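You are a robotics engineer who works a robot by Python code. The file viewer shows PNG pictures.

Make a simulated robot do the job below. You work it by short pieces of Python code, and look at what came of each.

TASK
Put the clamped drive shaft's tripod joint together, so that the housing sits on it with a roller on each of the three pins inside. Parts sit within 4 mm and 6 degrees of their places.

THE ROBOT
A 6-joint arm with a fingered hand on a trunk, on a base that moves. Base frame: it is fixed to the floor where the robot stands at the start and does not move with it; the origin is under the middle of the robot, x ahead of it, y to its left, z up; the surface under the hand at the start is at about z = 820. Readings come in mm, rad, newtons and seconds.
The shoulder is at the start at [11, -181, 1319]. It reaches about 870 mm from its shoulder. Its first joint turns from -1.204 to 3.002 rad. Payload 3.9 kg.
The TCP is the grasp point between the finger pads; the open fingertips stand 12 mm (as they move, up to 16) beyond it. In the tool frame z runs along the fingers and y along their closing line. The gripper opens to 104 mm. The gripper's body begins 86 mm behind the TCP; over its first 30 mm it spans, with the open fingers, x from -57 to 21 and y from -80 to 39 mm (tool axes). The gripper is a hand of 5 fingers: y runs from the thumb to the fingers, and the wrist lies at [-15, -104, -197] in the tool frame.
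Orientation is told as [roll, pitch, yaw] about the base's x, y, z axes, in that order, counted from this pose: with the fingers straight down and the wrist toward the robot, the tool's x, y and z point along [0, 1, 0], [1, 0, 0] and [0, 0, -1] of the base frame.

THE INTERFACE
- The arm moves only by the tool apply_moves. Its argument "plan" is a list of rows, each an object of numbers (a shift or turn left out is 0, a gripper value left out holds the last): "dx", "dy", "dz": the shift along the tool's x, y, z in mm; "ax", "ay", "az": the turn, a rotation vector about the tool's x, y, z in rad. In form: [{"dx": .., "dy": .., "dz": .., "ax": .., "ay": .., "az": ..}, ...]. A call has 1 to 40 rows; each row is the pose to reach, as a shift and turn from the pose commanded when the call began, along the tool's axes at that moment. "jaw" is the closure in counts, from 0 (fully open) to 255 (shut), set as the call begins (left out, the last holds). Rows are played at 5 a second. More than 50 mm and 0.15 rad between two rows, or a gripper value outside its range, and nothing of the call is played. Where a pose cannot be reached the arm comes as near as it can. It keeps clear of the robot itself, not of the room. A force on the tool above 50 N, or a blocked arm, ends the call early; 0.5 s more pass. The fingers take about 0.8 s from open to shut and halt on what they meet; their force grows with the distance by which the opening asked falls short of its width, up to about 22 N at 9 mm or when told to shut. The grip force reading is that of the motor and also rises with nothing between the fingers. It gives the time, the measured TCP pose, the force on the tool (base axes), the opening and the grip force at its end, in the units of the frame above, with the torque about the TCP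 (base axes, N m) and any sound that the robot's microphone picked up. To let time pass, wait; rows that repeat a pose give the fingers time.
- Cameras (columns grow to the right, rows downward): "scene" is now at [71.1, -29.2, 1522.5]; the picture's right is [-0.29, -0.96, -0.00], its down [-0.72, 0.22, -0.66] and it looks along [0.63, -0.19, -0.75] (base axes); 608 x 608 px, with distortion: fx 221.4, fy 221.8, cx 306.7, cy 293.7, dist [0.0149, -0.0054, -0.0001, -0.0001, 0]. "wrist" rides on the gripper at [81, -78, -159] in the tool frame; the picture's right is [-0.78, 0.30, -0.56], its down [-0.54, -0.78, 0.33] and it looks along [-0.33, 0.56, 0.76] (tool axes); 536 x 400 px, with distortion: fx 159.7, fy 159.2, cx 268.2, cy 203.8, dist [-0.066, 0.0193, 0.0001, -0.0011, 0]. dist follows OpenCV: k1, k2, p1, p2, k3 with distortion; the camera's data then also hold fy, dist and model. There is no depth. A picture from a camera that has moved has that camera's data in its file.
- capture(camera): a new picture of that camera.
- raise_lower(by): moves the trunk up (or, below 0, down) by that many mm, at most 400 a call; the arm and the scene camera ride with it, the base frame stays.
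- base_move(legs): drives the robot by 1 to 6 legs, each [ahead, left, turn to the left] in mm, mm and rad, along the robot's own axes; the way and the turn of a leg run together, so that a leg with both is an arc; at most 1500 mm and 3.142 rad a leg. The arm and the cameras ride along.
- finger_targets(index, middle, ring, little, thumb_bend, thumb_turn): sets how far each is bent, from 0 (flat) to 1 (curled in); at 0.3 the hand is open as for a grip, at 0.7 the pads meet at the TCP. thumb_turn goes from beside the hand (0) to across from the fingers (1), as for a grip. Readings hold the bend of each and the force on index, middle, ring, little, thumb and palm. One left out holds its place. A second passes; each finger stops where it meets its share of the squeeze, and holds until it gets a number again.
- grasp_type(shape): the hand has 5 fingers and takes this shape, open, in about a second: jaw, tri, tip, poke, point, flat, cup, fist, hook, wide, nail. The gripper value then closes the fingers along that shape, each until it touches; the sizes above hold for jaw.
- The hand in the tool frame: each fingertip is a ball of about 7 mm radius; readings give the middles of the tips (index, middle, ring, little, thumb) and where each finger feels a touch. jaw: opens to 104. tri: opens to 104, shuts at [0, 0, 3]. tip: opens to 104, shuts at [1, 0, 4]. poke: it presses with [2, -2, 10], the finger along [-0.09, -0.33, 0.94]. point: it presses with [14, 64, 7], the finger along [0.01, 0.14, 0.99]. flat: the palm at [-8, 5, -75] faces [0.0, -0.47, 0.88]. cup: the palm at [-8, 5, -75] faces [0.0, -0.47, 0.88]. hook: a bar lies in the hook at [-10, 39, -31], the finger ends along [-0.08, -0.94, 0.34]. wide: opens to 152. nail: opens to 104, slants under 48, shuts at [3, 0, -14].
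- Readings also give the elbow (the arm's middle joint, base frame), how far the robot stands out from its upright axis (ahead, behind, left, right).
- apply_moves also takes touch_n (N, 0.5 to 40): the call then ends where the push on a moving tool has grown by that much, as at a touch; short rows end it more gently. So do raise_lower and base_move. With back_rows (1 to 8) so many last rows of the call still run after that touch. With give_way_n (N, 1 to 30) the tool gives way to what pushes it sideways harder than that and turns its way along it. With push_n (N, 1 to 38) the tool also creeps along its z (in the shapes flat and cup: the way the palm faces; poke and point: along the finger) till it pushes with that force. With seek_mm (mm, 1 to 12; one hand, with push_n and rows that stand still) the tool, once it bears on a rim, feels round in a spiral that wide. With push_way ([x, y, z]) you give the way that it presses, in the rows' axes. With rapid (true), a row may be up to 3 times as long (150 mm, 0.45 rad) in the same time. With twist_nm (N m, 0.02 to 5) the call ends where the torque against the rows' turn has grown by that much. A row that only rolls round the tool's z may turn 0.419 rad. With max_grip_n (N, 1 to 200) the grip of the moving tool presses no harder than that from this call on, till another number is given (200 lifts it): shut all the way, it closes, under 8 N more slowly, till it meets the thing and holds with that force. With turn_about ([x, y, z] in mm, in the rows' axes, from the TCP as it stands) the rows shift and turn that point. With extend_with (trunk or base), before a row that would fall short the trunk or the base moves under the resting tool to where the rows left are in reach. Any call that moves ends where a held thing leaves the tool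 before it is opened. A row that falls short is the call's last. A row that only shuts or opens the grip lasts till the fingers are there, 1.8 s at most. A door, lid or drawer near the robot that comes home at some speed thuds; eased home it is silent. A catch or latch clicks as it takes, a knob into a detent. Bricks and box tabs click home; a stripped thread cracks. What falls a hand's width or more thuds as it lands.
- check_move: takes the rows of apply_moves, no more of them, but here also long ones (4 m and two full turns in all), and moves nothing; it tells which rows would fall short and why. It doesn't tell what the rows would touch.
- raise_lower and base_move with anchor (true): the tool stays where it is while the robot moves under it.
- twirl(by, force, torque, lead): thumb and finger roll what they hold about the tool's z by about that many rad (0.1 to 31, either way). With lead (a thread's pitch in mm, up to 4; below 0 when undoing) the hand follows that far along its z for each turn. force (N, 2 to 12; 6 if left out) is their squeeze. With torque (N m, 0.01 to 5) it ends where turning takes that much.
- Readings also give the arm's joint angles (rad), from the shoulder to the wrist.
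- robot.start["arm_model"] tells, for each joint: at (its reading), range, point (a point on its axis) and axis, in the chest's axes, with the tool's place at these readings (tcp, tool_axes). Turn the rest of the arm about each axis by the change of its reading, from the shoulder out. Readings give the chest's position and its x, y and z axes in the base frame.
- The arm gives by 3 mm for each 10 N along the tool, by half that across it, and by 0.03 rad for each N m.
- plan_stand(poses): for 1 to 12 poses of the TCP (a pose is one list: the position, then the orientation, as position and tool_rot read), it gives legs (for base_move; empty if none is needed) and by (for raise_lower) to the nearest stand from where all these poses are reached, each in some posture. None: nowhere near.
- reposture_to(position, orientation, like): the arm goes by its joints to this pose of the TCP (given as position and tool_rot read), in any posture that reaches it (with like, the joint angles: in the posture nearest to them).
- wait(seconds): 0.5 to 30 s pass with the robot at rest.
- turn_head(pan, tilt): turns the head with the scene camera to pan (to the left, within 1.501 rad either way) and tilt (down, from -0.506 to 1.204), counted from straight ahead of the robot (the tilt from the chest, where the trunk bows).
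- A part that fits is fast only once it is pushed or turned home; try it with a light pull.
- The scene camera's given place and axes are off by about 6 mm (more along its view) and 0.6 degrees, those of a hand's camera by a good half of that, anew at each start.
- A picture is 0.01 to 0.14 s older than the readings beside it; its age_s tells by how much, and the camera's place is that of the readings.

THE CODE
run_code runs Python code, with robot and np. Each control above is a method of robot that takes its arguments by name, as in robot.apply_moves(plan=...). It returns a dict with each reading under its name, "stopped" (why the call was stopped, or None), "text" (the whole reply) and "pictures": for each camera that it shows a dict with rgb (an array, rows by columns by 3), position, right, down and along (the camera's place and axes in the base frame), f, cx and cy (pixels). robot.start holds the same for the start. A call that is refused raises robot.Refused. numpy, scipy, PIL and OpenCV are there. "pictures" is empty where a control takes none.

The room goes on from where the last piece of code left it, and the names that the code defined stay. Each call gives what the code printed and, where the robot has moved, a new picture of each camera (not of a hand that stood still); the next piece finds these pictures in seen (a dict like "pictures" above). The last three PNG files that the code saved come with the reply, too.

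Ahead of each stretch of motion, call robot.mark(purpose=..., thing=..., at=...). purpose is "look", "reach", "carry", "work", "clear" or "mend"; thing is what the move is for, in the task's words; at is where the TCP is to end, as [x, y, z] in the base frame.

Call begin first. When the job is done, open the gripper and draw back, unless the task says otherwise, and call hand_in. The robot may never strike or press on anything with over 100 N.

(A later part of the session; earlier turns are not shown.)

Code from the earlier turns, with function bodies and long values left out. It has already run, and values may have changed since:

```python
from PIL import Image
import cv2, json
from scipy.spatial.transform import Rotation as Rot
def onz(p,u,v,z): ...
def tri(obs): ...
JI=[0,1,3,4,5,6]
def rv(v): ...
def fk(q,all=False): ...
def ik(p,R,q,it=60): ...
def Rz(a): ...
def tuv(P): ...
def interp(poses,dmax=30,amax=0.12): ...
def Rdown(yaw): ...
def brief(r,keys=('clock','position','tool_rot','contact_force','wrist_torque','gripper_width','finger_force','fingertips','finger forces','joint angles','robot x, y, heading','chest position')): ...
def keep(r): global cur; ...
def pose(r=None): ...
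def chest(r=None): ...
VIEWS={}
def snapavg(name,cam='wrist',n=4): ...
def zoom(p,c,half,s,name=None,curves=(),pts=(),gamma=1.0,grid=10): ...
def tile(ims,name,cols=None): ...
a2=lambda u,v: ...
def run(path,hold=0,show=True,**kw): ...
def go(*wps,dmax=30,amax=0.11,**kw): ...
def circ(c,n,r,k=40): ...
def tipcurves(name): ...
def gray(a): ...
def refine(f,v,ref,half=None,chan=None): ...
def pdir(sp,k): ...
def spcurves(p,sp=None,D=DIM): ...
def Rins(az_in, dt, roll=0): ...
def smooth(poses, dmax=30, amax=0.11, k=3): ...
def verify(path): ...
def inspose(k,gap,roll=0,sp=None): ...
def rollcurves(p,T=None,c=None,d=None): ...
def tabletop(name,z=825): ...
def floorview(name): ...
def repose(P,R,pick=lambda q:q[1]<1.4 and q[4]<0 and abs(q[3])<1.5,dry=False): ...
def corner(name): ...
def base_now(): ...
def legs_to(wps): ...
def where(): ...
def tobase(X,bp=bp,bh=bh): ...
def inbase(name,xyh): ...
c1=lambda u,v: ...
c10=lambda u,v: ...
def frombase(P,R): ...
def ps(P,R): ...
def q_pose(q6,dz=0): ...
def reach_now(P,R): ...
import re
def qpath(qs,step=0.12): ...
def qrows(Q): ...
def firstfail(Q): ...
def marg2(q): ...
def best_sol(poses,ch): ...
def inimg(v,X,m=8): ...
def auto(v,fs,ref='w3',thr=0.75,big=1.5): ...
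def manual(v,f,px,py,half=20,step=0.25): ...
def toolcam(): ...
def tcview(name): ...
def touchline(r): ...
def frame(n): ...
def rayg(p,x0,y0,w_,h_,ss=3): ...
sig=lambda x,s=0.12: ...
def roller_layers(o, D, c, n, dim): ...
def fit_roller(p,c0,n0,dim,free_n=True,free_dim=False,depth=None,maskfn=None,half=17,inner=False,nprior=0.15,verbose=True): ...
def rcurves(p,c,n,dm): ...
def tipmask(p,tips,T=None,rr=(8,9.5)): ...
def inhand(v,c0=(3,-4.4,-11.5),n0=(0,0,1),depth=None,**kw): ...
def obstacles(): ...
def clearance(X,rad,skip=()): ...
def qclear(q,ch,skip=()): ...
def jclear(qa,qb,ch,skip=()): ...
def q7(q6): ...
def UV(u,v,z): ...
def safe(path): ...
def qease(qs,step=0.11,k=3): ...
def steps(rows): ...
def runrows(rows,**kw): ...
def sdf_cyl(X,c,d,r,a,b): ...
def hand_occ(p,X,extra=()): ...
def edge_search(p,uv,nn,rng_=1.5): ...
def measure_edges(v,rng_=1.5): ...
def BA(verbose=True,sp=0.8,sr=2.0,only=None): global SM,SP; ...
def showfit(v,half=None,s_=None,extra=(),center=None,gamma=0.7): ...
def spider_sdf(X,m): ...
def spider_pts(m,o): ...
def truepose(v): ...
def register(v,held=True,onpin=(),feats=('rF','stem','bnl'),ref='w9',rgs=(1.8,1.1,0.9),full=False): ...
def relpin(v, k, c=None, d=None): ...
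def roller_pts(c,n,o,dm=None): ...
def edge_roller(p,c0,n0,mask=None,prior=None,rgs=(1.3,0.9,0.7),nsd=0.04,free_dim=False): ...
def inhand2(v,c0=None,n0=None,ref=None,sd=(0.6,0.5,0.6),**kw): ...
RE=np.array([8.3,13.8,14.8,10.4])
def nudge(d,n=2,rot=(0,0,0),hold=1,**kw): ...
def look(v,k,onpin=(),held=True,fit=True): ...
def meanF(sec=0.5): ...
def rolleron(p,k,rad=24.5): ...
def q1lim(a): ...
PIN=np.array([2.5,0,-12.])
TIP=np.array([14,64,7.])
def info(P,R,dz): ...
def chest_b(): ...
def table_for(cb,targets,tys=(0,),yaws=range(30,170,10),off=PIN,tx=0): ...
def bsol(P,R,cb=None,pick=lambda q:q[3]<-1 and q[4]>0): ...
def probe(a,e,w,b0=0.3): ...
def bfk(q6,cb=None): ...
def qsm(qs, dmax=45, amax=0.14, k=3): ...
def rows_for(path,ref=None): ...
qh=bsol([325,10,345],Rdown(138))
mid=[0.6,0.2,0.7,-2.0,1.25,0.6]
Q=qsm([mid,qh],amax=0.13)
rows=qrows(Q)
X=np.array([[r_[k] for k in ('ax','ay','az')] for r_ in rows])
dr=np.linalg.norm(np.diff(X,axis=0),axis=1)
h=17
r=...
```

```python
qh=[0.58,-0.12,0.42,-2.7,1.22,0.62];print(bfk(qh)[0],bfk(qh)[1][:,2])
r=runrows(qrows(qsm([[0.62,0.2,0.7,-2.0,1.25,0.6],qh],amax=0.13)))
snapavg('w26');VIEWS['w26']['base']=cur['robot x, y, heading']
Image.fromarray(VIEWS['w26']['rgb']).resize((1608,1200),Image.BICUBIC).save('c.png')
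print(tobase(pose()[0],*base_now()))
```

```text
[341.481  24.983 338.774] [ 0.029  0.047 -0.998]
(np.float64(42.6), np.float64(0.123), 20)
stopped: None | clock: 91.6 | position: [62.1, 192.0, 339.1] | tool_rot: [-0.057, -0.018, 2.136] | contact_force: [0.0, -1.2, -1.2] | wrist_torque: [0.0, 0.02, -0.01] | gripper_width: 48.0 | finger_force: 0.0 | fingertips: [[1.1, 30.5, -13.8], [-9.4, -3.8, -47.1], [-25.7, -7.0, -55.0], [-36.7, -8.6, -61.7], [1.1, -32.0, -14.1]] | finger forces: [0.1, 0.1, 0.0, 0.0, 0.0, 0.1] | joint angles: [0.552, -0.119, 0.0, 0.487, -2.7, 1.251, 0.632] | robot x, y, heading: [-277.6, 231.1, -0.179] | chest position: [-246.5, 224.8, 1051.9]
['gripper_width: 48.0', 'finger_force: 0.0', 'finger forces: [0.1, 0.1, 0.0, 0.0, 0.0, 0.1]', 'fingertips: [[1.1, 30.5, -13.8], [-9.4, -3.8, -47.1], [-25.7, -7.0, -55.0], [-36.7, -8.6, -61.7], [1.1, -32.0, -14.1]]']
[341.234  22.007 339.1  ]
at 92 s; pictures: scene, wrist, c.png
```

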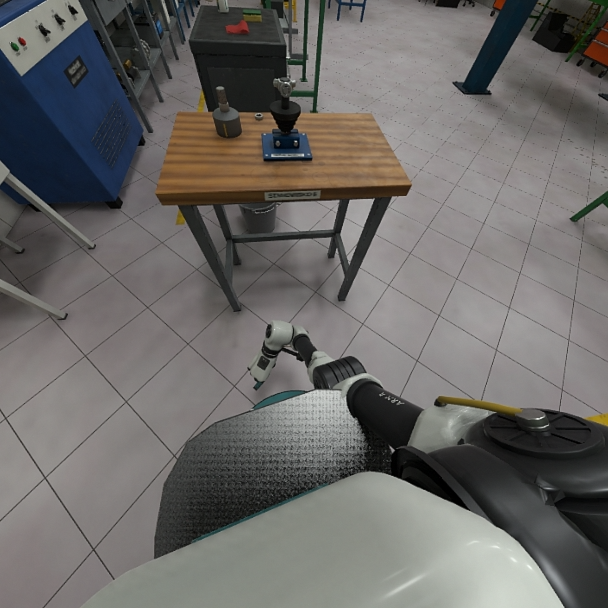

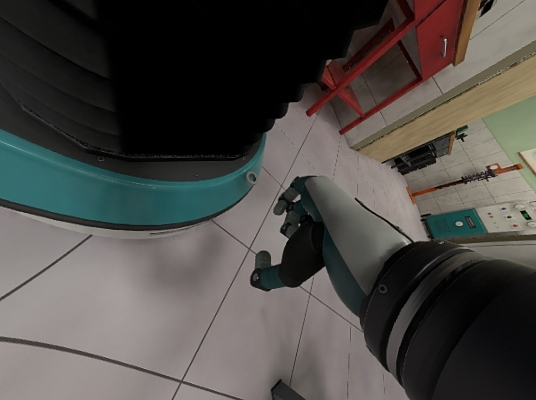

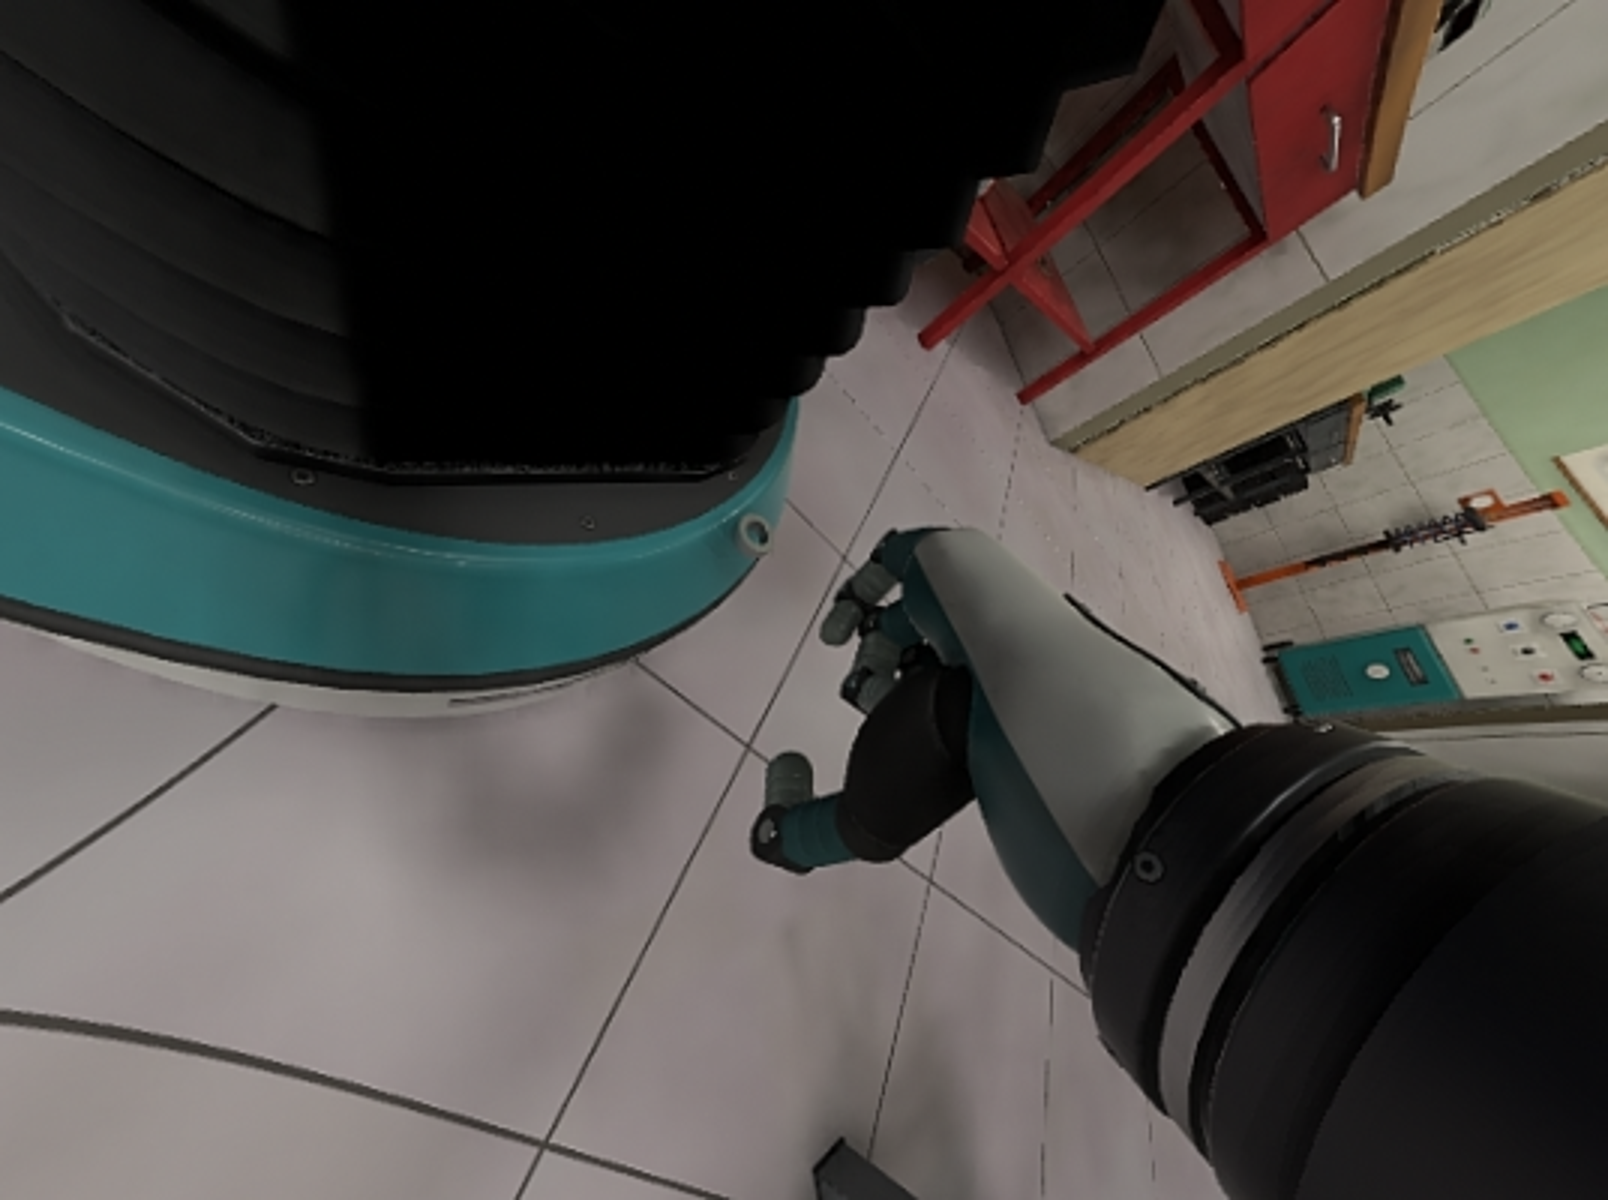

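```python
B26=inbase('w26',VIEWS['w26']['base']);B11=inbase('w11',[239.6,455.9,-0.176]);B17=inbase('w17',VIEWS['w17']['base'])
X,e=tri([(B11,20.6,264.1),(B17,61.3,231.3),(B26,251.8,177.7)]);print(X,e)
c,n,im=edge_roller(B26,X-[0,0,5],[0,0,-1],prior=lambda c:np.array([(c[2]-X[2]+5)/0.1]),nsd=0.001,rgs=(1.5,1,0.7))
tile([im,zoom(B26,(251,178),18,16,gamma=0.7,curves=rcurves(B26,c,n,RE))],'a.png')
PBc=c.copy()
def bpose(r=None):
    P,R=pose(r);bp,bh=base_now();return Rz(bh).T@(P-np.r_[bp,0]),Rz(bh).T@R
def brows(path): return rows_for(path,ref=bpose())
def bcheck(path):
    t=robot.check_move(plan=brows(path))['text'].split('\n')[0];m=re.search(r'\(row (\d+): ([^;]*; [^;]*)',t)
    return (None,'ok') if not m else (int(m.group(1))-1,m.group(2))
P0,R0=bpose();print(P0,cur['joint angles'],chest_b()[0])
# probe: same joints but wrist bent so the fingers come down over the deck
for T,yaw,tx in (([255,-40],120,0),([250,-100],100,0),([240,-150],90,0),([250,-20],140,0)):
    R=Rdown(yaw)@rv([tx,0,0]);path=interp([(P0,R0),(np.r_[T,300.],R)],40,0.15);n0=len(path);zs=np.arange(296,215,-3.)[:40-n0];path+=[(np.r_[T,z],R) for z in zs]
    k,why=bcheck(path);print(T,yaw,k,n0,None if k is None else path[k][0],why)
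```

```text
[240.192  94.141 269.475] [array([-0.1,  0. ]), array([ 0.1, -0.1]), array([-0.1, -0.1])]
roller [239.23  95.13 264.47] [ 0. -0. -1.] [ 8.3 13.8 14.8 10.4] 79
[341.234  22.007 339.1  ] [0.552, -0.119, 0.0, 0.487, -2.7, 1.251, 0.632] [  31.725   -0.662 1051.9  ]
[255, -40] 120 0 3 [312.489   1.338 326.067] the arm would meet the robot's body; short by 25.0 mm and 0.052 rad
[250, -100] 100 0 4 [318.425  -8.495 329.325] the arm would meet the robot's body; short by 28.0 mm and 0.105 rad
[240, -150] 90 0 6 [324.362  -6.661 332.583] the arm would meet the robot's body; short by 22.0 mm and 0.087 rad
[250, -20] 140 0 3 [310.823   8.005 326.067] the arm would meet the robot's body; short by 15.0 mm and 0.017 rad
at 92 s; pictures: scene, wrist, a.png
```

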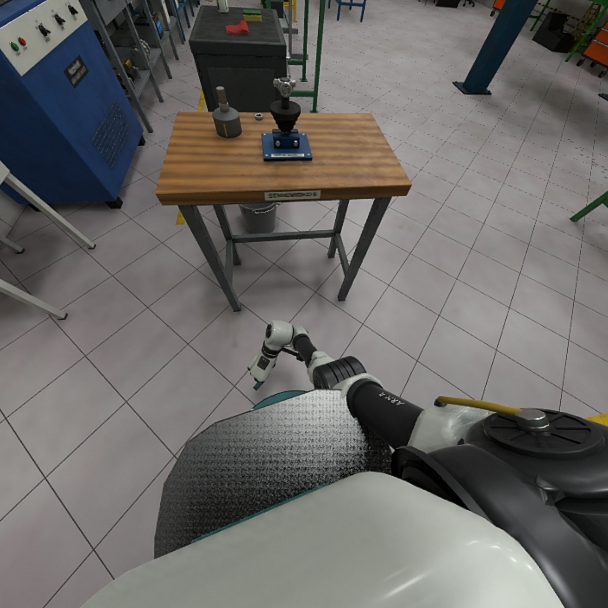

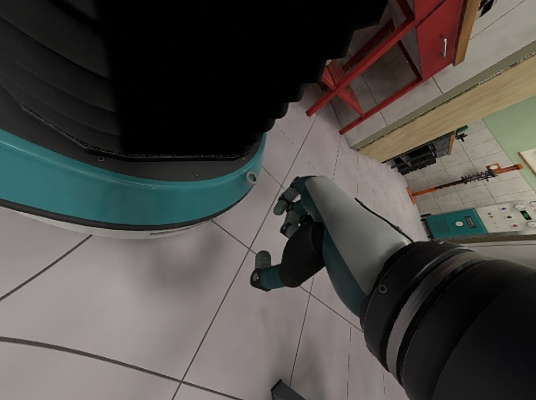

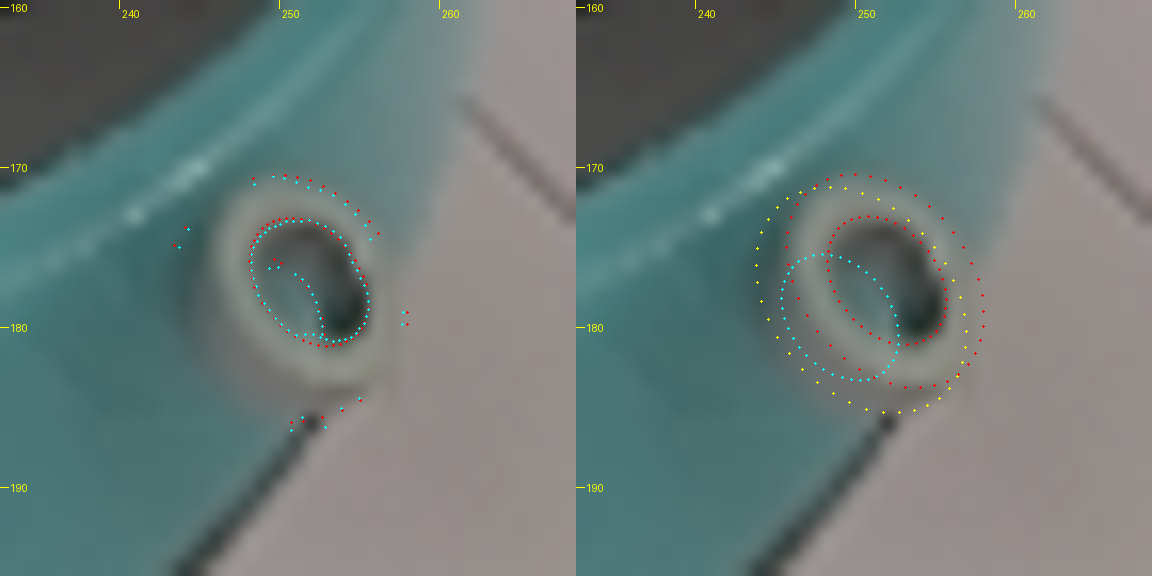

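```python
from scipy.optimize import minimize
def chest_dz(dz):
    c,Rch=chest_b();f=dz/-260;return c+[60*f,0,dz],Rch@rv([0,0.225*f,0])
def least_tilt(T,dz,off=PIN,q0min=0.55,e_min=0.2,inits=([0.56,-0.15,0.3,-2.4,1.2,1.5],[0.56,-0.15,0.3,-2.4,1.2,-0.3])):
    cb_=chest_dz(dz);out=[]
    for x0 in inits:
        def con(q): P,R,pts=bfk(q,cb_);return np.r_[(P+R@off-T)/100,R[2,1]]
        s=minimize(lambda q:bfk(q,cb_)[1][2,2],x0,method='SLSQP',bounds=[(0.3,1.2),(-0.215,0.5),(e_min,2),(-2.8,2.8),(-1.95,1.95),(-2.9,2.9)],
          constraints=[dict(type='eq',fun=con),dict(type='ineq',fun=lambda q:(bfk(q,cb_)[2][2,0]-200)/100)])
        if np.abs(con(s.x)).max()<1e-3:
            P,R,pts=bfk(s.x,cb_);out.append((s.x.round(2).tolist(),'yaw',round(np.degrees(np.arctan2(R[1,1],R[0,1]))),'ty',round(float(np.arcsin(R[2,0])),2)))
    return out
for dz in (0,-20,-40,-70,-100):
    for T in ([239.5,94.5,267.5],[245,50,267.5],[250,0,267.5]): print(dz,T,least_tilt(np.array(T),dz))
```

```text
0 [239.5, 94.5, 267.5] []
0 [245, 50, 267.5] []
0 [250, 0, 267.5] []
-20 [239.5, 94.5, 267.5] []
-20 [245, 50, 267.5] []
-20 [250, 0, 267.5] []
-40 [239.5, 94.5, 267.5] []
-40 [245, 50, 267.5] [([0.55, -0.18, 0.25, -2.8, 1.03, 0.8], 'yaw', 128, 'ty', 0.13), ([0.55, -0.16, 0.24, -2.8, 1.16, -0.17], 'yaw', 173, 'ty', -0.42)]
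-40 [250, 0, 267.5] [([0.55, -0.12, 0.3, -2.8, 1.14, 0.8], 'yaw', 128, 'ty', 0.2), ([0.55, -0.08, 0.29, -2.8, 1.27, -0.34], 'yaw', -180, 'ty', -0.47)]
-70 [239.5, 94.5, 267.5] [([0.56, -0.22, 0.28, -2.67, 1.08, 1.32], 'yaw', 100, 'ty', 0.45), ([0.56, -0.21, 0.31, -2.8, 1.31, -0.4], 'yaw', -175, 'ty', -0.65)]
-70 [245, 50, 267.5] [([0.56, -0.18, 0.37, -2.8, 1.23, 1.18], 'yaw', 114, 'ty', 0.41), ([0.55, -0.14, 0.36, -2.8, 1.42, -0.52], 'yaw', -170, 'ty', -0.69)]
-70 [250, 0, 267.5] [([0.55, -0.11, 0.41, -2.8, 1.32, 1.12], 'yaw', 116, 'ty', 0.44), ([0.55, -0.07, 0.4, -2.8, 1.5, -0.62], 'yaw', -166, 'ty', -0.71)]
-100 [239.5, 94.5, 267.5] [([0.56, -0.22, 0.39, -2.68, 1.27, 1.5], 'yaw', 97, 'ty', 0.63), ([0.56, -0.2, 0.41, -2.8, 1.53, -0.6], 'yaw', -165, 'ty', -0.84)]
-100 [245, 50, 267.5] [([0.56, -0.18, 0.47, -2.8, 1.41, 1.37], 'yaw', 109, 'ty', 0.58), ([0.56, -0.14, 0.46, -2.8, 1.62, -0.69], 'yaw', -161, 'ty', -0.86)]
-100 [250, 0, 267.5] [([0.56, -0.11, 0.52, -2.8, 1.5, 1.31], 'yaw', 112, 'ty', 0.6), ([0.56, -0.06, 0.49, -2.8, 1.7, -0.78], 'yaw', -159, 'ty', -0.88)]
at 92 s; pictures: none, as the robot has not moved
```

```python
def least_tilt(T,dz,off=PIN,e_min=0.3,q1min=-0.225,xel=200,x0=[0.56,-0.15,0.3,-2.4,1.2,1.5],cb_=None):
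    cb_=cb_ or chest_dz(dz)
    def con(q): P,R,pts=bfk(q,cb_);return np.r_[(P+R@off-T)/100,R[2,1]]
    s=minimize(lambda q:bfk(q,cb_)[1][2,2],x0,method='SLSQP',bounds=[(0.3,1.2),(q1min,0.5),(e_min,2),(-2.78,2.8),(-1.95,1.95),(-2.9,2.9)],
      constraints=[dict(type='eq',fun=con),dict(type='ineq',fun=lambda q:(bfk(q,cb_)[2][2,0]-xel)/100)])
    if np.abs(con(s.x)).max()>1e-3: return None
    P,R,pts=bfk(s.x,cb_);return s.x.round(3).tolist(),'yaw',round(np.degrees(np.arctan2(R[1,1],R[0,1]))),'ty',round(float(np.arcsin(R[2,0])),2)
qn=np.array(cur['joint angles'])[JI];Pm,Rm,_=bfk(qn);P0,R0=bpose();print('model minus reading',Pm-P0,Rot.from_matrix(Rm@R0.T).as_rotvec())
for dz in (-45,-50,-55,-60,-65,-70):
    print(dz,[least_tilt(np.array([239.5,94.5,267.5])+(Pm-P0),dz,e_min=e) for e in (0.2,0.3)])
```

```text
model minus reading [-0.266  2.193  2.66 ] [-0.002 -0.002 -0.001]
-45 [None, None]
-50 [([0.557, -0.225, 0.209, -2.671, 0.945, 1.147], 'yaw', 105, 'ty', 0.3), None]
-55 [([0.557, -0.225, 0.233, -2.682, 0.985, 1.197], 'yaw', 104, 'ty', 0.34), None]
-60 [([0.558, -0.225, 0.256, -2.691, 1.023, 1.241], 'yaw', 103, 'ty', 0.38), None]
-65 [([0.559, -0.225, 0.278, -2.698, 1.06, 1.281], 'yaw', 103, 'ty', 0.41), None]
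-70 [([0.559, -0.225, 0.298, -2.703, 1.096, 1.318], 'yaw', 102, 'ty', 0.45), None]
at 92 s; pictures: none, as the robot has not moved
```

```python
MB=Pm-P0
def bik(P,R,cb_,qs=None):
    q,ok=ik(cb_[1].T@(P+MB-cb_[0]),cb_[1].T@R,q7(qs if qs is not None else [0.55,-0.1,0.6,-2.6,1.3,0.6]),150)
    return (q[JI].round(2).tolist(),round(bfk(q[JI],cb_)[2][2,0])) if ok else None
for yaw,tx,ty in [(140,-0.1,0),(150,-0.1,0),(130,-0.1,0.2),(140,-0.15,0.1),(130,-0.15,0.2),(120,-0.1,0.3),(130,-0.2,0.2),(130,-0.05,0.25)]:
  R=Rdown(yaw)@rv([tx,0,0])@rv([0,ty,0])
  for dz in (-36,-56):
    print((yaw,tx,ty),dz,bik(np.array([240,94,300.])-R@TIP,R,chest_dz(dz+36)),bik(np.array([240,94,264.])-R@TIP,R,chest_dz(dz)),bik(np.array([230,-105,264.])-R@TIP,R,chest_dz(dz)))
print([onz(B26,u,v,245).round() for u,v in [(125,160),(180,160),(235,160)]])
```

```text
(140, -0.1, 0) -36 None None ([0.66, 0.12, 0.14, -2.6, 1.26, 0.25], 233)
(140, -0.1, 0) -56 None None ([0.47, 0.13, 0.59, -2.6, 1.47, 0.38], 175)
(150, -0.1, 0) -36 None None None
(150, -0.1, 0) -56 None None ([0.54, 0.08, 0.53, -2.74, 1.49, 0.29], 196)
(130, -0.1, 0.2) -36 None None None
(130, -0.1, 0.2) -56 None None ([0.58, 0.13, 0.38, -2.64, 1.42, 0.58], 209)
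(140, -0.15, 0.1) -36 None None None
(140, -0.15, 0.1) -56 None None ([0.73, 0.11, 0.1, -2.68, 1.33, 0.34], 253)
(130, -0.15, 0.2) -36 None None None
(130, -0.15, 0.2) -56 None None None
(120, -0.1, 0.3) -36 None None None
(120, -0.1, 0.3) -56 None None ([0.66, 0.15, 0.18, -2.57, 1.34, 0.67], 233)
(130, -0.2, 0.2) -36 None None None
(130, -0.2, 0.2) -56 None None None
(130, -0.05, 0.25) -36 None None None
(130, -0.05, 0.25) -56 None None ([0.55, 0.11, 0.48, -2.7, 1.45, 0.67], 199)
[array([187., -83., 245.]), array([188., -14., 245.]), array([189.,  90., 245.])]
at 92 s; pictures: none, as the robot has not moved
```

```python
def tip_post(T,dz,e_min=0.5,q1min=-0.2,xel=206,off=TIP,x0=[0.58,-0.15,0.5,-2.5,1.3,0.6]):
    cb_=chest_dz(dz)
    def con(q): P,R,pts=bfk(q,cb_);return (P+R@off-T-MB)/100
    s=minimize(lambda q:bfk(q,cb_)[1][2,2],x0,method='SLSQP',bounds=[(0.3,1.2),(q1min,0.5),(e_min,2),(-2.75,2.8),(-1.9,1.9),(-2.9,2.9)],
      constraints=[dict(type='eq',fun=con),dict(type='ineq',fun=lambda q:(bfk(q,cb_)[2][2,0]-xel)/100)])
    if np.abs(con(s.x)).max()>1e-3: return None
    P,R,pts=bfk(s.x,cb_);return s.x.round(2).tolist(),'yaw',round(np.degrees(np.arctan2(R[1,1],R[0,1]))),'z',R[:,2].round(2),'x.z',R[2,0].round(2),'y.z',R[2,1].round(2)
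for dz in (-30,-45,-60,-75,-90,-110):
    print(dz,tip_post(np.array([240,94,264.]),dz),'\n     ',tip_post(np.array([240,94,264.]),dz,e_min=0.4))
```

```text
-30 None 
      None
-45 None 
      None
-60 None 
      ([0.57, -0.18, 0.4, -2.75, 1.23, 0.65], 'yaw', 135, 'z', array([-0.06,  0.05, -1.  ]), 'x.z', np.float64(0.01), 'y.z', np.float64(0.08))
-75 None 
      ([0.58, -0.18, 0.46, -2.75, 1.31, 0.65], 'yaw', 136, 'z', array([-0.1 ,  0.08, -0.99]), 'x.z', np.float64(0.01), 'y.z', np.float64(0.13))
-90 ([0.58, -0.18, 0.51, -2.75, 1.4, 0.65], 'yaw', 138, 'z', array([-0.14,  0.1 , -0.99]), 'x.z', np.float64(0.02), 'y.z', np.float64(0.17)) 
      ([0.58, -0.18, 0.51, -2.75, 1.4, 0.65], 'yaw', 138, 'z', array([-0.14,  0.1 , -0.99]), 'x.z', np.float64(0.02), 'y.z', np.float64(0.17))
-110 ([0.58, -0.19, 0.57, -2.75, 1.5, 0.65], 'yaw', 140, 'z', array([-0.18,  0.12, -0.98]), 'x.z', np.float64(0.02), 'y.z', np.float64(0.22)) 
      ([0.58, -0.19, 0.57, -2.75, 1.5, 0.65], 'yaw', 140, 'z', array([-0.18,  0.12, -0.98]), 'x.z', np.float64(0.02), 'y.z', np.float64(0.22))
at 92 s; pictures: none, as the robot has not moved
```

```python
R1=Rdown(135)@rv([-0.3,0,0]);P1=np.array([365,15,392.])
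print(bik(P1,R1,chest_dz(0)),bik(P1-[0,0,50],R1,chest_dz(-50)),bik(P1-[0,0,100],R1,chest_dz(-100)),'tip',P1+R1@TIP)
for z in (300,280,264): print(z,tip_post(np.array([240,94,z]),-100))
```

```text
None None ([0.82, -0.07, 0.25, -2.55, 1.5, 0.56], 278) tip [310.404  49.797 404.226]
300 ([0.58, -0.2, 0.62, -2.75, 1.61, 0.65], 'yaw', 142, 'z', array([-0.23,  0.14, -0.96]), 'x.z', np.float64(0.03), 'y.z', np.float64(0.27))
280 ([0.58, -0.19, 0.58, -2.75, 1.52, 0.65], 'yaw', 140, 'z', array([-0.19,  0.13, -0.97]), 'x.z', np.float64(0.02), 'y.z', np.float64(0.23))
264 ([0.58, -0.19, 0.54, -2.75, 1.45, 0.65], 'yaw', 139, 'z', array([-0.16,  0.11, -0.98]), 'x.z', np.float64(0.02), 'y.z', np.float64(0.19))
at 92 s; pictures: none, as the robot has not moved
```

```python
P0,R0=bpose()
for dx,dzz in ((20,10),(30,20),(45,25),(45,35),(60,40)):
    P1=P0+[dx,-5,dzz];print(P1.round(),bik(P1,R0,chest_dz(0)),bik(P1-[0,0,50],R0,chest_dz(-50)),bik(P1-[0,0,100],R0,chest_dz(-100)),'tip',(P1+R0@TIP).round())
```

```text
[361.  17. 349.] ([0.61, -0.11, 0.43, -2.69, 1.26, 0.63], 221) ([0.58, -0.11, 0.56, -2.7, 1.31, 0.65], 210) ([0.57, -0.11, 0.66, -2.71, 1.35, 0.67], 202) tip [308.  55. 342.]
[371.  17. 359.] ([0.62, -0.11, 0.47, -2.69, 1.3, 0.65], 222) ([0.59, -0.11, 0.59, -2.71, 1.35, 0.67], 212) ([0.58, -0.12, 0.69, -2.72, 1.38, 0.68], 206) tip [318.  55. 352.]
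[386.  17. 364.] ([0.7, -0.11, 0.36, -2.68, 1.27, 0.64], 244) ([0.65, -0.11, 0.52, -2.7, 1.33, 0.67], 230) ([0.63, -0.11, 0.63, -2.71, 1.38, 0.68], 222) tip [333.  55. 357.]
[386.  17. 374.] ([0.64, -0.11, 0.51, -2.7, 1.35, 0.67], 227) ([0.61, -0.11, 0.62, -2.71, 1.39, 0.69], 218) ([0.6, -0.12, 0.72, -2.72, 1.43, 0.71], 212) tip [333.  55. 367.]
[401.  17. 379.] ([0.71, -0.11, 0.4, -2.69, 1.32, 0.66], 248) ([0.67, -0.11, 0.55, -2.7, 1.38, 0.69], 236) ([0.65, -0.11, 0.66, -2.71, 1.42, 0.71], 228) tip [348.  55. 372.]
at 92 s; pictures: none, as the robot has not moved
```

```python
def bgo(wps,dmax=20,amax=0.08,k=2,hold=0,**kw):
    path=smooth([bpose()]+wps,dmax=dmax,amax=amax,k=k);path+=[path[-1]]*hold
    r=runrows(brows(path),**kw);print('base-frame tcp',bpose()[0].round(1));return r
robot.mark(purpose='mend',thing='roller',at=frombase([240,94,264],np.eye(3))[0].round().tolist())
r=bgo([(P0+[45,-5,35],R0)])
r=keep(robot.grasp_type(shape='point'));print(touchline(r))
r=keep(robot.raise_lower(by=-100));brief(r);print(bpose()[0],chest_b()[0],Rot.from_matrix(chest_b()[1]).as_euler('xyz'),r['elbow'])
qn=np.array(cur['joint angles'])[JI];Pm,Rm,pts=bfk(qn);P0,R0=bpose();MB=Pm-P0;print(MB,pts[2])
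snapavg('w27');VIEWS['w27']['base']=cur['robot x, y, heading']
```

```text
(np.float64(19.1), np.float64(0.0), 4)
stopped: None | clock: 93.0 | position: [105.4, 179.5, 374.3] | tool_rot: [-0.057, -0.018, 2.136] | contact_force: [-0.4, 0.2, -0.8] | wrist_torque: [0.01, -0.01, 0.0] | gripper_width: 48.0 | finger_force: 0.0 | fingertips: [[1.1, 30.5, -13.8], [-9.4, -3.8, -47.1], [-25.7, -7.0, -55.0], [-36.7, -8.6, -61.7], [1.1, -32.0, -14.1]] | finger forces: [0.1, 0.0, 0.1, 0.0, 0.0, 0.0] | joint angles: [0.628, -0.112, 0.0, 0.52, -2.702, 1.351, 0.679] | robot x, y, heading: [-277.6, 231.1, -0.179] | chest position: [-246.2, 224.7, 1051.9]
['gripper_width: 48.0', 'finger_force: 0.0', 'finger forces: [0.1, 0.0, 0.1, 0.0, 0.0, 0.0]', 'fingertips: [[1.1, 30.5, -13.8], [-9.4, -3.8, -47.1], [-25.7, -7.0, -55.0], [-36.7, -8.6, -61.7], [1.1, -32.0, -14.1]]']
base-frame tcp [386.1  17.4 374.3]
['gripper_width: 0.0', 'finger_force: 0.1', 'finger forces: [0.1, 0.1, 0.0, 0.1, 0.0, 0.1]', 'fingertips: [[14.3, 63.6, -0.5], [-10.2, -8.4, -52.1], [-25.3, -9.9, -59.2], [-37.2, -11.1, -60.0], [17.2, 32.4, -25.9]]']
stopped: None | clock: 95.7 | position: [105.2, 180.9, 335.9] | tool_rot: [-0.058, -0.018, 2.139] | contact_force: [0.3, 0.4, -0.1] | wrist_torque: [0.01, 0.0, -0.01] | gripper_width: 0.0 | finger_force: 0.0 | fingertips: [[13.9, 62.8, -0.4], [-10.1, -6.9, -56.5], [-25.3, -9.9, -62.4], [-36.8, -10.6, -66.9], [17.6, 31.0, -27.4]] | finger forces: [0.0, 0.0, 0.0, 0.0, 0.0, 0.0] | joint angles: [0.593, -0.117, 0.0, 0.688, -2.721, 1.422, 0.707] | robot x, y, heading: [-277.6, 231.1, -0.179] | chest position: [-229.7, 222.4, 1008.4]
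[385.622  18.758 335.9  ] [  48.684   -0.033 1008.4  ] [ 0.001  0.29  -0.001] [-94.4, 54.3, 695.0]
[ 0.531  1.289 -0.266] [ 213.446 -139.161  693.755]
at 96 s; pictures: scene, wrist
```

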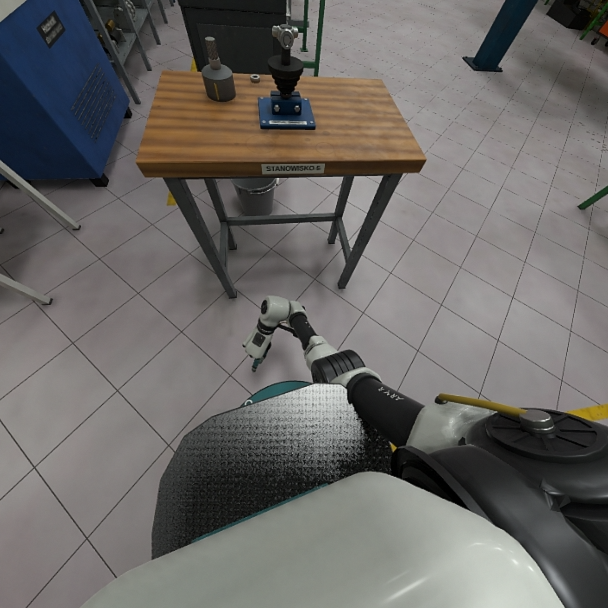

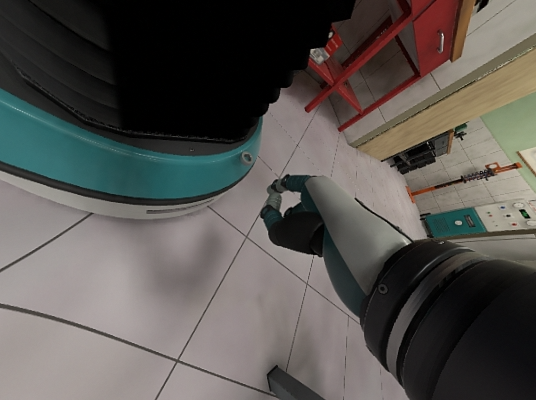

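```python
print(r['text'])
def chest_dz(dz):
    c,Rch=chest_b();return c+[-0.39*dz,0,dz],Rch@rv([0,-0.0014*dz,0])
for dz in (0,-20,-40,-60):
    for e in (0.4,0.5): print(dz,e,tip_post(np.array([240,94,264.]),dz,e_min=e))
```

```text
clock: 95.7
position: [105.2, 180.9, 335.9]
tool_rot: [-0.058, -0.018, 2.139]
contact_force: [0.3, 0.4, -0.1]
wrist_torque: [0.01, 0.0, -0.01]
gripper_width: 0.0
finger_force: 0.0
shape: point
bend: [0.29, 1.0, 1.0, 1.0, 0.99, 0.88]
finger forces: [0.0, 0.0, 0.0, 0.0, 0.0, 0.0]
fingertips: [[13.9, 62.8, -0.4], [-10.1, -6.9, -56.5], [-25.3, -9.9, -62.4], [-36.8, -10.6, -66.9], [17.6, 31.0, -27.4]]
joint angles: [0.593, -0.117, 0.0, 0.688, -2.721, 1.422, 0.707]
elbow: [-94.4, 54.3, 695.0]
out of reach, approached as far as the arm can: row 1 (row 1: the arm would meet the robot's body; short by 62.0 mm and 0.0 rad)
trunk travel left (down, up): [-123.0, 334.0]
robot x, y, heading: [-277.6, 231.1, -0.179]
stands out: [514.0, 320.0, 291.0, 284.0]
chest position: [-229.7, 222.4, 1008.4]
chest axes: [[0.9428, -0.172, -0.2857], [0.1798, 0.9837, 0.0013], [0.2808, -0.0526, 0.9583]]
head pan, tilt: [-0.298, 0.845]
0 0.4 None
0 0.5 None
-20 0.4 ([0.57, -0.18, 0.45, -2.75, 1.26, 0.65], 'yaw', 135, 'z', array([-0.08,  0.06, -1.  ]), 'x.z', np.float64(0.01), 'y.z', np.float64(0.1))
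-20 0.5 None
-40 0.4 ([0.58, -0.18, 0.53, -2.75, 1.38, 0.64], 'yaw', 137, 'z', array([-0.13,  0.1 , -0.99]), 'x.z', np.float64(0.02), 'y.z', np.float64(0.16))
-40 0.5 ([0.58, -0.18, 0.53, -2.75, 1.38, 0.64], 'yaw', 137, 'z', array([-0.13,  0.1 , -0.99]), 'x.z', np.float64(0.02), 'y.z', np.float64(0.16))
-60 0.4 ([0.58, -0.18, 0.61, -2.75, 1.49, 0.65], 'yaw', 139, 'z', array([-0.18,  0.12, -0.98]), 'x.z', np.float64(0.02), 'y.z', np.float64(0.22))
-60 0.5 ([0.58, -0.18, 0.61, -2.75, 1.49, 0.65], 'yaw', 139, 'z', array([-0.18,  0.12, -0.98]), 'x.z', np.float64(0.02), 'y.z', np.float64(0.22))
at 96 s; pictures: none, as the robot has not moved
```

```python
def probe0(b,e,w=[-2.7,1.6,0.7],a0=0.72,a1=0.3):
    Q=qpath([[a0,cur['joint angles'][1],e,*w],[a0,b,e,*w]],0.12);n0=len(Q);Q+=[np.array([a,b,e,*w]) for a in np.linspace(a0-0.02,a1,40-n0)]
    k,why=firstfail(Q);ql=Q[-1] if k is None else Q[max(k-1,0)];P,R,pts=bfk(ql)
    print('q1',b,'e',e,'q0 min',round(ql[0],3),'' if k is None or k>=n0 else 'PREFIX',why[:40],'elbow',pts[2].round(),'wrist',pts[4].round(),'tcp',P.round())
for b in (-0.25,-0.22,-0.18,-0.1,0,0.05,0.1,0.15,0.2):
    probe0(b,0.65)
probe0(-0.18,1.0);probe0(-0.18,0.5)
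```

```text
q1 -0.25 e 0.65 q0 min 0.597  the arm would meet the robot's body elbow [212. -96. 702.] wrist [452.  18. 545.] tcp [332. 113. 382.]
q1 -0.22 e 0.65 q0 min 0.589  the arm would meet the robot's body elbow [ 211. -106.  699.] wrist [450.   2. 537.] tcp [329.  93. 372.]
q1 -0.18 e 0.65 q0 min 0.589  the arm would meet the robot's body elbow [ 211. -119.  696.] wrist [452. -21. 530.] tcp [332.  66. 362.]
q1 -0.1 e 0.65 q0 min 0.6  the arm would meet the robot's body elbow [ 216. -145.  694.] wrist [460. -65. 524.] tcp [344.  11. 349.]
q1 0 e 0.65 q0 min 0.578  the arm would meet the robot's body elbow [ 209. -178.  690.] wrist [ 452. -122.  508.] tcp [334. -59. 328.]
q1 0.05 e 0.65 q0 min 0.574  the arm would meet the robot's body elbow [ 208. -194.  690.] wrist [ 451. -151.  505.] tcp [333. -95. 323.]
q1 0.1 e 0.65 q0 min 0.3  ok elbow [ 120. -211.  670.] wrist [ 303. -180.  424.] tcp [ 141. -131.  278.]
q1 0.15 e 0.65 q0 min 0.3  ok elbow [ 120. -227.  672.] wrist [ 303. -209.  425.] tcp [ 141. -167.  277.]
q1 0.2 e 0.65 q0 min 0.3  ok elbow [ 120. -243.  675.] wrist [ 303. -238.  427.] tcp [ 141. -203.  277.]
q1 -0.18 e 1.0 q0 min 0.586  the arm would meet the robot's body elbow [ 210. -119.  696.] wrist [498. -34. 622.] tcp [446.  61. 427.]
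q1 -0.18 e 0.5 q0 min 0.589  the arm would meet the robot's body elbow [ 211. -119.  696.] wrist [422. -16. 496.] tcp [277.  66. 347.]
at 96 s; pictures: scene, wrist
```

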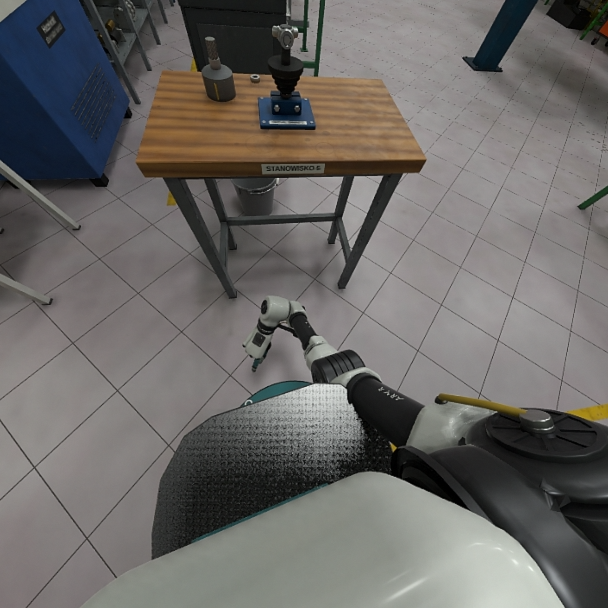

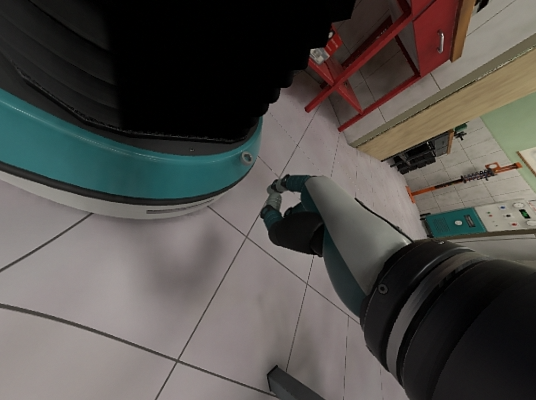

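```python
TIPC=np.array([14,63,-0.4])
def tip_post(T,dz,e_min=0.45,q1min=-0.215,mq0=0.04,off=TIPC,x0=[0.68,-0.15,0.5,-2.5,1.5,0.6],cb_=None):
    cb_=cb_ or chest_dz(dz)
    def con(q): P,R,pts=bfk(q,cb_);return (P+R@off-T-MB)/100
    s=minimize(lambda q:bfk(q,cb_)[1][2,2],x0,method='SLSQP',bounds=[(0.59-0.0014*dz+mq0,1.2),(q1min,0.5),(e_min,2),(-2.75,2.8),(-1.9,1.9),(-2.9,2.9)],constraints=[dict(type='eq',fun=con)])
    if np.abs(con(s.x)).max()>1e-3: return None
    P,R,pts=bfk(s.x,cb_);return s.x.round(3).tolist(),'yaw',round(np.degrees(np.arctan2(R[1,1],R[0,1]))),'z',R[:,2].round(2),'x.z',R[2,0].round(2),'y.z',R[2,1].round(2)
for dz in (-30,-45,-60,-75,-90,-105,-120):
    for mq in (0.03,0.06): print(dz,mq,tip_post(np.array([240,94,272.]),dz,e_min=0.3,mq0=mq))
```

```text
-30 0.03 ([0.662, -0.184, 0.333, -2.75, 1.283, 0.598], 'yaw', 139, 'z', array([-0.12,  0.09, -0.99]), 'x.z', np.float64(0.01), 'y.z', np.float64(0.15))
-30 0.06 None
-45 0.03 ([0.683, -0.187, 0.357, -2.75, 1.365, 0.587], 'yaw', 141, 'z', array([-0.17,  0.11, -0.98]), 'x.z', np.float64(0.02), 'y.z', np.float64(0.2))
-45 0.06 ([0.713, -0.19, 0.3, -2.75, 1.348, 0.544], 'yaw', 143, 'z', array([-0.17,  0.13, -0.98]), 'x.z', np.float64(-0.0), 'y.z', np.float64(0.21))
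-60 0.03 ([0.704, -0.191, 0.378, -2.75, 1.444, 0.58], 'yaw', 143, 'z', array([-0.22,  0.13, -0.97]), 'x.z', np.float64(0.02), 'y.z', np.float64(0.26))
-60 0.06 ([0.734, -0.192, 0.32, -2.75, 1.425, 0.566], 'yaw', 144, 'z', array([-0.22,  0.13, -0.97]), 'x.z', np.float64(0.02), 'y.z', np.float64(0.26))
-75 0.03 ([0.725, -0.196, 0.396, -2.75, 1.518, 0.574], 'yaw', 145, 'z', array([-0.27,  0.15, -0.95]), 'x.z', np.float64(0.03), 'y.z', np.float64(0.31))
-75 0.06 ([0.755, -0.197, 0.338, -2.75, 1.5, 0.561], 'yaw', 145, 'z', array([-0.27,  0.15, -0.95]), 'x.z', np.float64(0.03), 'y.z', np.float64(0.31))
-90 0.03 ([0.746, -0.202, 0.412, -2.75, 1.59, 0.571], 'yaw', 146, 'z', array([-0.31,  0.17, -0.93]), 'x.z', np.float64(0.03), 'y.z', np.float64(0.35))
-90 0.06 ([0.776, -0.203, 0.354, -2.75, 1.571, 0.558], 'yaw', 147, 'z', array([-0.32,  0.17, -0.93]), 'x.z', np.float64(0.03), 'y.z', np.float64(0.36))
-105 0.03 ([0.767, -0.208, 0.426, -2.75, 1.658, 0.569], 'yaw', 148, 'z', array([-0.36,  0.18, -0.91]), 'x.z', np.float64(0.04), 'y.z', np.float64(0.4))
-105 0.06 ([0.797, -0.209, 0.367, -2.75, 1.64, 0.556], 'yaw', 149, 'z', array([-0.37,  0.18, -0.91]), 'x.z', np.float64(0.04), 'y.z', np.float64(0.41))
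-120 0.03 ([0.788, -0.215, 0.436, -2.75, 1.722, 0.594], 'yaw', 148, 'z', array([-0.42,  0.17, -0.89]), 'x.z', np.float64(0.06), 'y.z', np.float64(0.45))
-120 0.06 ([0.818, -0.215, 0.376, -2.75, 1.703, 0.598], 'yaw', 148, 'z', array([-0.43,  0.16, -0.89]), 'x.z', np.float64(0.08), 'y.z', np.float64(0.45))
at 96 s; pictures: none, as the robot has not moved
```

```python
for qw in ([0.74,-0.14,0.7,-2.72,1.7,0.6],[0.78,-0.14,0.65,-2.72,1.7,0.6],[0.82,-0.14,0.6,-2.72,1.7,0.6]):
    P,R,pts=bfk(qw);P=P-MB
    print(qw,'tcp',P.round(),'tip',(P+R@TIPC).round(),[ (bik(P+[0,0,dz],R,chest_dz(dz),qw),round(0.59-0.0014*dz,2)) for dz in (-35,-70)])
```

```text
[0.74, -0.14, 0.7, -2.72, 1.7, 0.6] tcp [427.  34. 414.] tip [368.  58. 420.] [(([0.72, -0.15, 0.81, -2.73, 1.74, 0.62], 251), 0.64), (([0.72, -0.15, 0.9, -2.74, 1.77, 0.63], 247), 0.69)]
[0.78, -0.14, 0.65, -2.72, 1.7, 0.6] tcp [434.  34. 418.] tip [375.  58. 425.] [(([0.76, -0.15, 0.77, -2.73, 1.75, 0.62], 261), 0.64), (([0.75, -0.15, 0.86, -2.74, 1.78, 0.63], 257), 0.69)]
[0.82, -0.14, 0.6, -2.72, 1.7, 0.6] tcp [441.  34. 424.] tip [382.  57. 431.] [(([0.8, -0.15, 0.73, -2.73, 1.75, 0.62], 271), 0.64), (([0.78, -0.15, 0.83, -2.74, 1.79, 0.64], 266), 0.69)]
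at 96 s; pictures: none, as the robot has not moved
```

```python
r=runrows(qrows(qsm([[0.76,-0.14,0.68,-2.72,1.7,0.6]],dmax=30,amax=0.1,k=2)))
r=keep(robot.raise_lower(by=-70));brief(r);print([l for l in r['text'].split('\n') if 'reach' in l or 'trunk' in l]);print(bpose()[0],chest_b()[0],Rot.from_matrix(chest_b()[1]).as_euler('xyz'))
qn=np.array(cur['joint angles'])[JI];Pm,Rm,pts=bfk(qn);P0,R0=bpose();MB=Pm-P0;print(MB,pts[2])
snapavg('w28');VIEWS['w28']['base']=cur['robot x, y, heading']
for b in (-0.24,-0.19,-0.05,0.05,0.12): probe0(b,0.6,w=[-2.7,1.7,0.6],a0=0.85,a1=0.55)
```

```text
(np.float64(23.7), np.float64(0.062), 5)
stopped: None | clock: 97.1 | position: [155.0, 186.2, 416.5] | tool_rot: [-0.123, -0.115, 2.366] | contact_force: [-0.7, 0.2, 0.2] | wrist_torque: [-0.02, 0.01, 0.0] | gripper_width: 0.0 | finger_force: 0.1 | fingertips: [[13.9, 62.8, -0.4], [-10.1, -6.9, -56.5], [-25.3, -9.9, -62.4], [-36.8, -10.6, -66.9], [17.6, 31.0, -27.4]] | finger forces: [0.0, 0.1, 0.1, 0.0, 0.1, 0.1] | joint angles: [0.766, -0.14, 0.0, 0.67, -2.721, 1.698, 0.593] | robot x, y, heading: [-277.6, 231.1, -0.179] | chest position: [-230.7, 222.6, 1009.4]
['gripper_width: 0.0', 'finger_force: 0.1', 'finger forces: [0.0, 0.1, 0.1, 0.0, 0.1, 0.1]', 'fingertips: [[13.9, 62.8, -0.4], [-10.1, -6.9, -56.5], [-25.3, -9.9, -62.4], [-36.8, -10.6, -66.9], [17.6, 31.0, -27.4]]']
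stopped: None | clock: 98.5 | position: [154.2, 185.5, 348.1] | tool_rot: [-0.123, -0.113, 2.364] | contact_force: [-0.7, 0.1, -0.5] | wrist_torque: [0.03, 0.0, 0.0] | gripper_width: 0.0 | finger_force: 0.1 | fingertips: [[13.9, 62.8, -0.4], [-10.1, -6.9, -56.5], [-25.3, -9.9, -62.4], [-36.8, -10.6, -66.9], [17.6, 31.0, -27.4]] | finger forces: [0.1, 0.1, 0.1, 0.0, 0.0, 0.1] | joint angles: [0.73, -0.159, 0.0, 0.991, -2.742, 1.841, 0.653] | robot x, y, heading: [-277.6, 231.2, -0.179] | chest position: [-198.5, 217.4, 927.6]
['trunk travel left (down, up): [-53.0, 404.0]']
[433.037  31.91  348.1  ] [ 80.293   0.504 927.6  ] [ 0.001  0.421 -0.001]
[-0.747  3.912  1.525] [ 244.48  -124.797  610.51 ]
q1 -0.24 e 0.6 q0 min 0.739  the arm would meet the robot's body elbow [246. -99. 617.] wrist [478.  15. 449.] tcp [336. 106. 302.]
q1 -0.19 e 0.6 q0 min 0.739  the arm would meet the robot's body elbow [ 247. -115.  613.] wrist [481. -13. 441.] tcp [340.  73. 289.]
q1 -0.05 e 0.6 q0 min 0.706  the arm would meet the robot's body elbow [ 238. -161.  604.] wrist [470. -93. 412.] tcp [328. -22. 255.]
q1 0.05 e 0.6 q0 min 0.711  the arm would meet the robot's body elbow [ 240. -194.  605.] wrist [ 474. -151.  409.] tcp [334. -92. 245.]
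q1 0.12 e 0.6 q0 min 0.699  the arm would meet the robot's body elbow [ 235. -217.  605.] wrist [ 468. -192.  404.] tcp [ 327. -141.  238.]
at 99 s; pictures: scene, wrist
```

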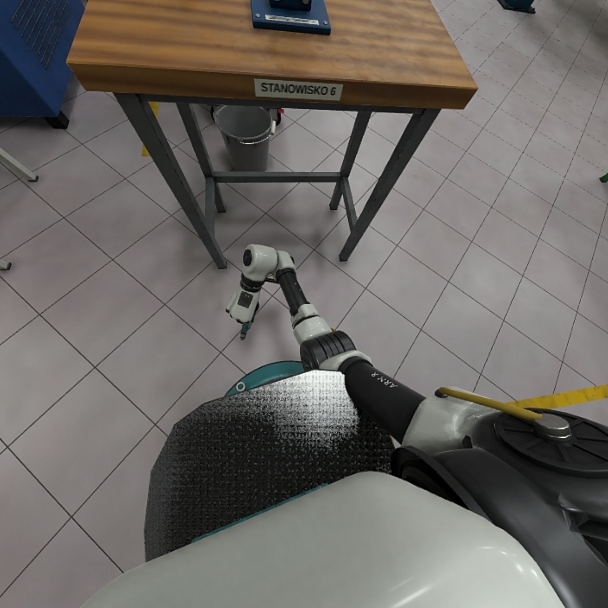

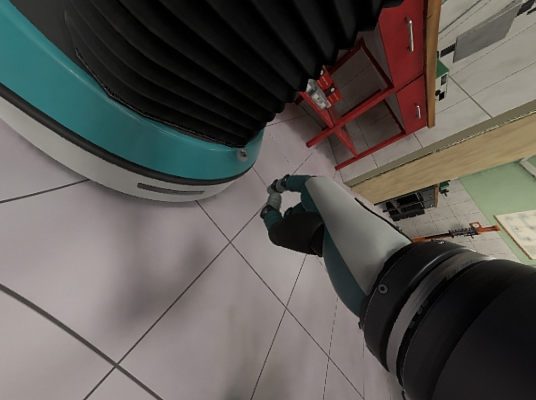

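```python
def tip_post(T,e_min=0.3,q1min=-0.225,q0min=0.76,off=TIPC,x0=[0.78,-0.15,0.5,-2.5,1.6,0.6],q4min=-2.72):
    cb_=chest_b()
    def con(q): P,R,pts=bfk(q,cb_);return (P+R@off-T-MB)/100
    s=minimize(lambda q:bfk(q,cb_)[1][2,2],x0,method='SLSQP',bounds=[(q0min,1.2),(q1min,0.5),(e_min,2),(q4min,2.8),(-1.9,1.9),(-2.9,2.9)],constraints=[dict(type='eq',fun=con)])
    if np.abs(con(s.x)).max()>1e-3: return None
    P,R,pts=bfk(s.x,cb_);print(np.round(T,1),s.x.round(3).tolist(),'yaw',round(np.degrees(np.arctan2(R[1,1],R[0,1]))),'z',R[:,2].round(2),'tcp',P.round());return s.x
B28=inbase('w28',VIEWS['w28']['base']);B27=inbase('w27',VIEWS['w27']['base'])
tile([zoom(B27,(247,157),12,20,gamma=0.7,curves=rcurves(B27,PBc,[0,0,1],RE)),zoom(B28,(242,154),12,20,gamma=0.7,curves=rcurves(B28,PBc,[0,0,1],RE))],'a.png')
qs=[tip_post(np.array([240,94,z])) for z in (320,295,280,272,266,260,254)]
Q=qsm([qs[0]],k=1);n0=len(Q);Q+=qs[1:];k,why=firstfail(Q);print(n0,k,why)
print(robot.check_move(plan=qrows(Q))['text'])
```

```text
[240  94 320] [0.76, -0.211, 0.462, -2.72, 1.747, 0.592] yaw 148 z [-0.41  0.2  -0.89] tcp [294.  80. 292.]
[240  94 295] [0.76, -0.201, 0.417, -2.72, 1.642, 0.581] yaw 146 z [-0.35  0.19 -0.92] tcp [295.  77. 270.]
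[240  94 280] [0.76, -0.195, 0.39, -2.72, 1.577, 0.575] yaw 145 z [-0.32  0.18 -0.93] tcp [295.  76. 258.]
[240  94 272] [0.76, -0.193, 0.374, -2.72, 1.541, 0.572] yaw 144 z [-0.3   0.17 -0.94] tcp [295.  75. 251.]
[240  94 266] [0.76, -0.191, 0.363, -2.72, 1.514, 0.57] yaw 144 z [-0.29  0.17 -0.94] tcp [295.  74. 246.]
[240  94 260] [0.76, -0.189, 0.351, -2.72, 1.486, 0.569] yaw 143 z [-0.27  0.16 -0.95] tcp [295.  73. 241.]
[240  94 254] [0.76, -0.188, 0.339, -2.72, 1.458, 0.567] yaw 143 z [-0.26  0.16 -0.95] tcp [295.  73. 236.]
Traceback (most recent call last):
  File "code87", line 11, in <module>
    Q=qsm([qs[0]],k=1);n0=len(Q);Q+=qs[1:];k,why=firstfail(Q);print(n0,k,why)
  File "code71", line 7, in qsm
    Y=np.r_[[D[0]]*(k-1),Q,[Q[-1]]*(k-1)];return [Y[i:i+k].mean(0) for i in range(len(Y)-k+1)]
      ~~~~~^^^^^^^^^^^^^^^^^^^^^^^^^^^^^^
ValueError: all the input arrays must have same number of dimensions, but the array at index 0 has 1 dimension(s) and the array at index 1 has 2 dimension(s)
at 99 s; pictures: a.png
```

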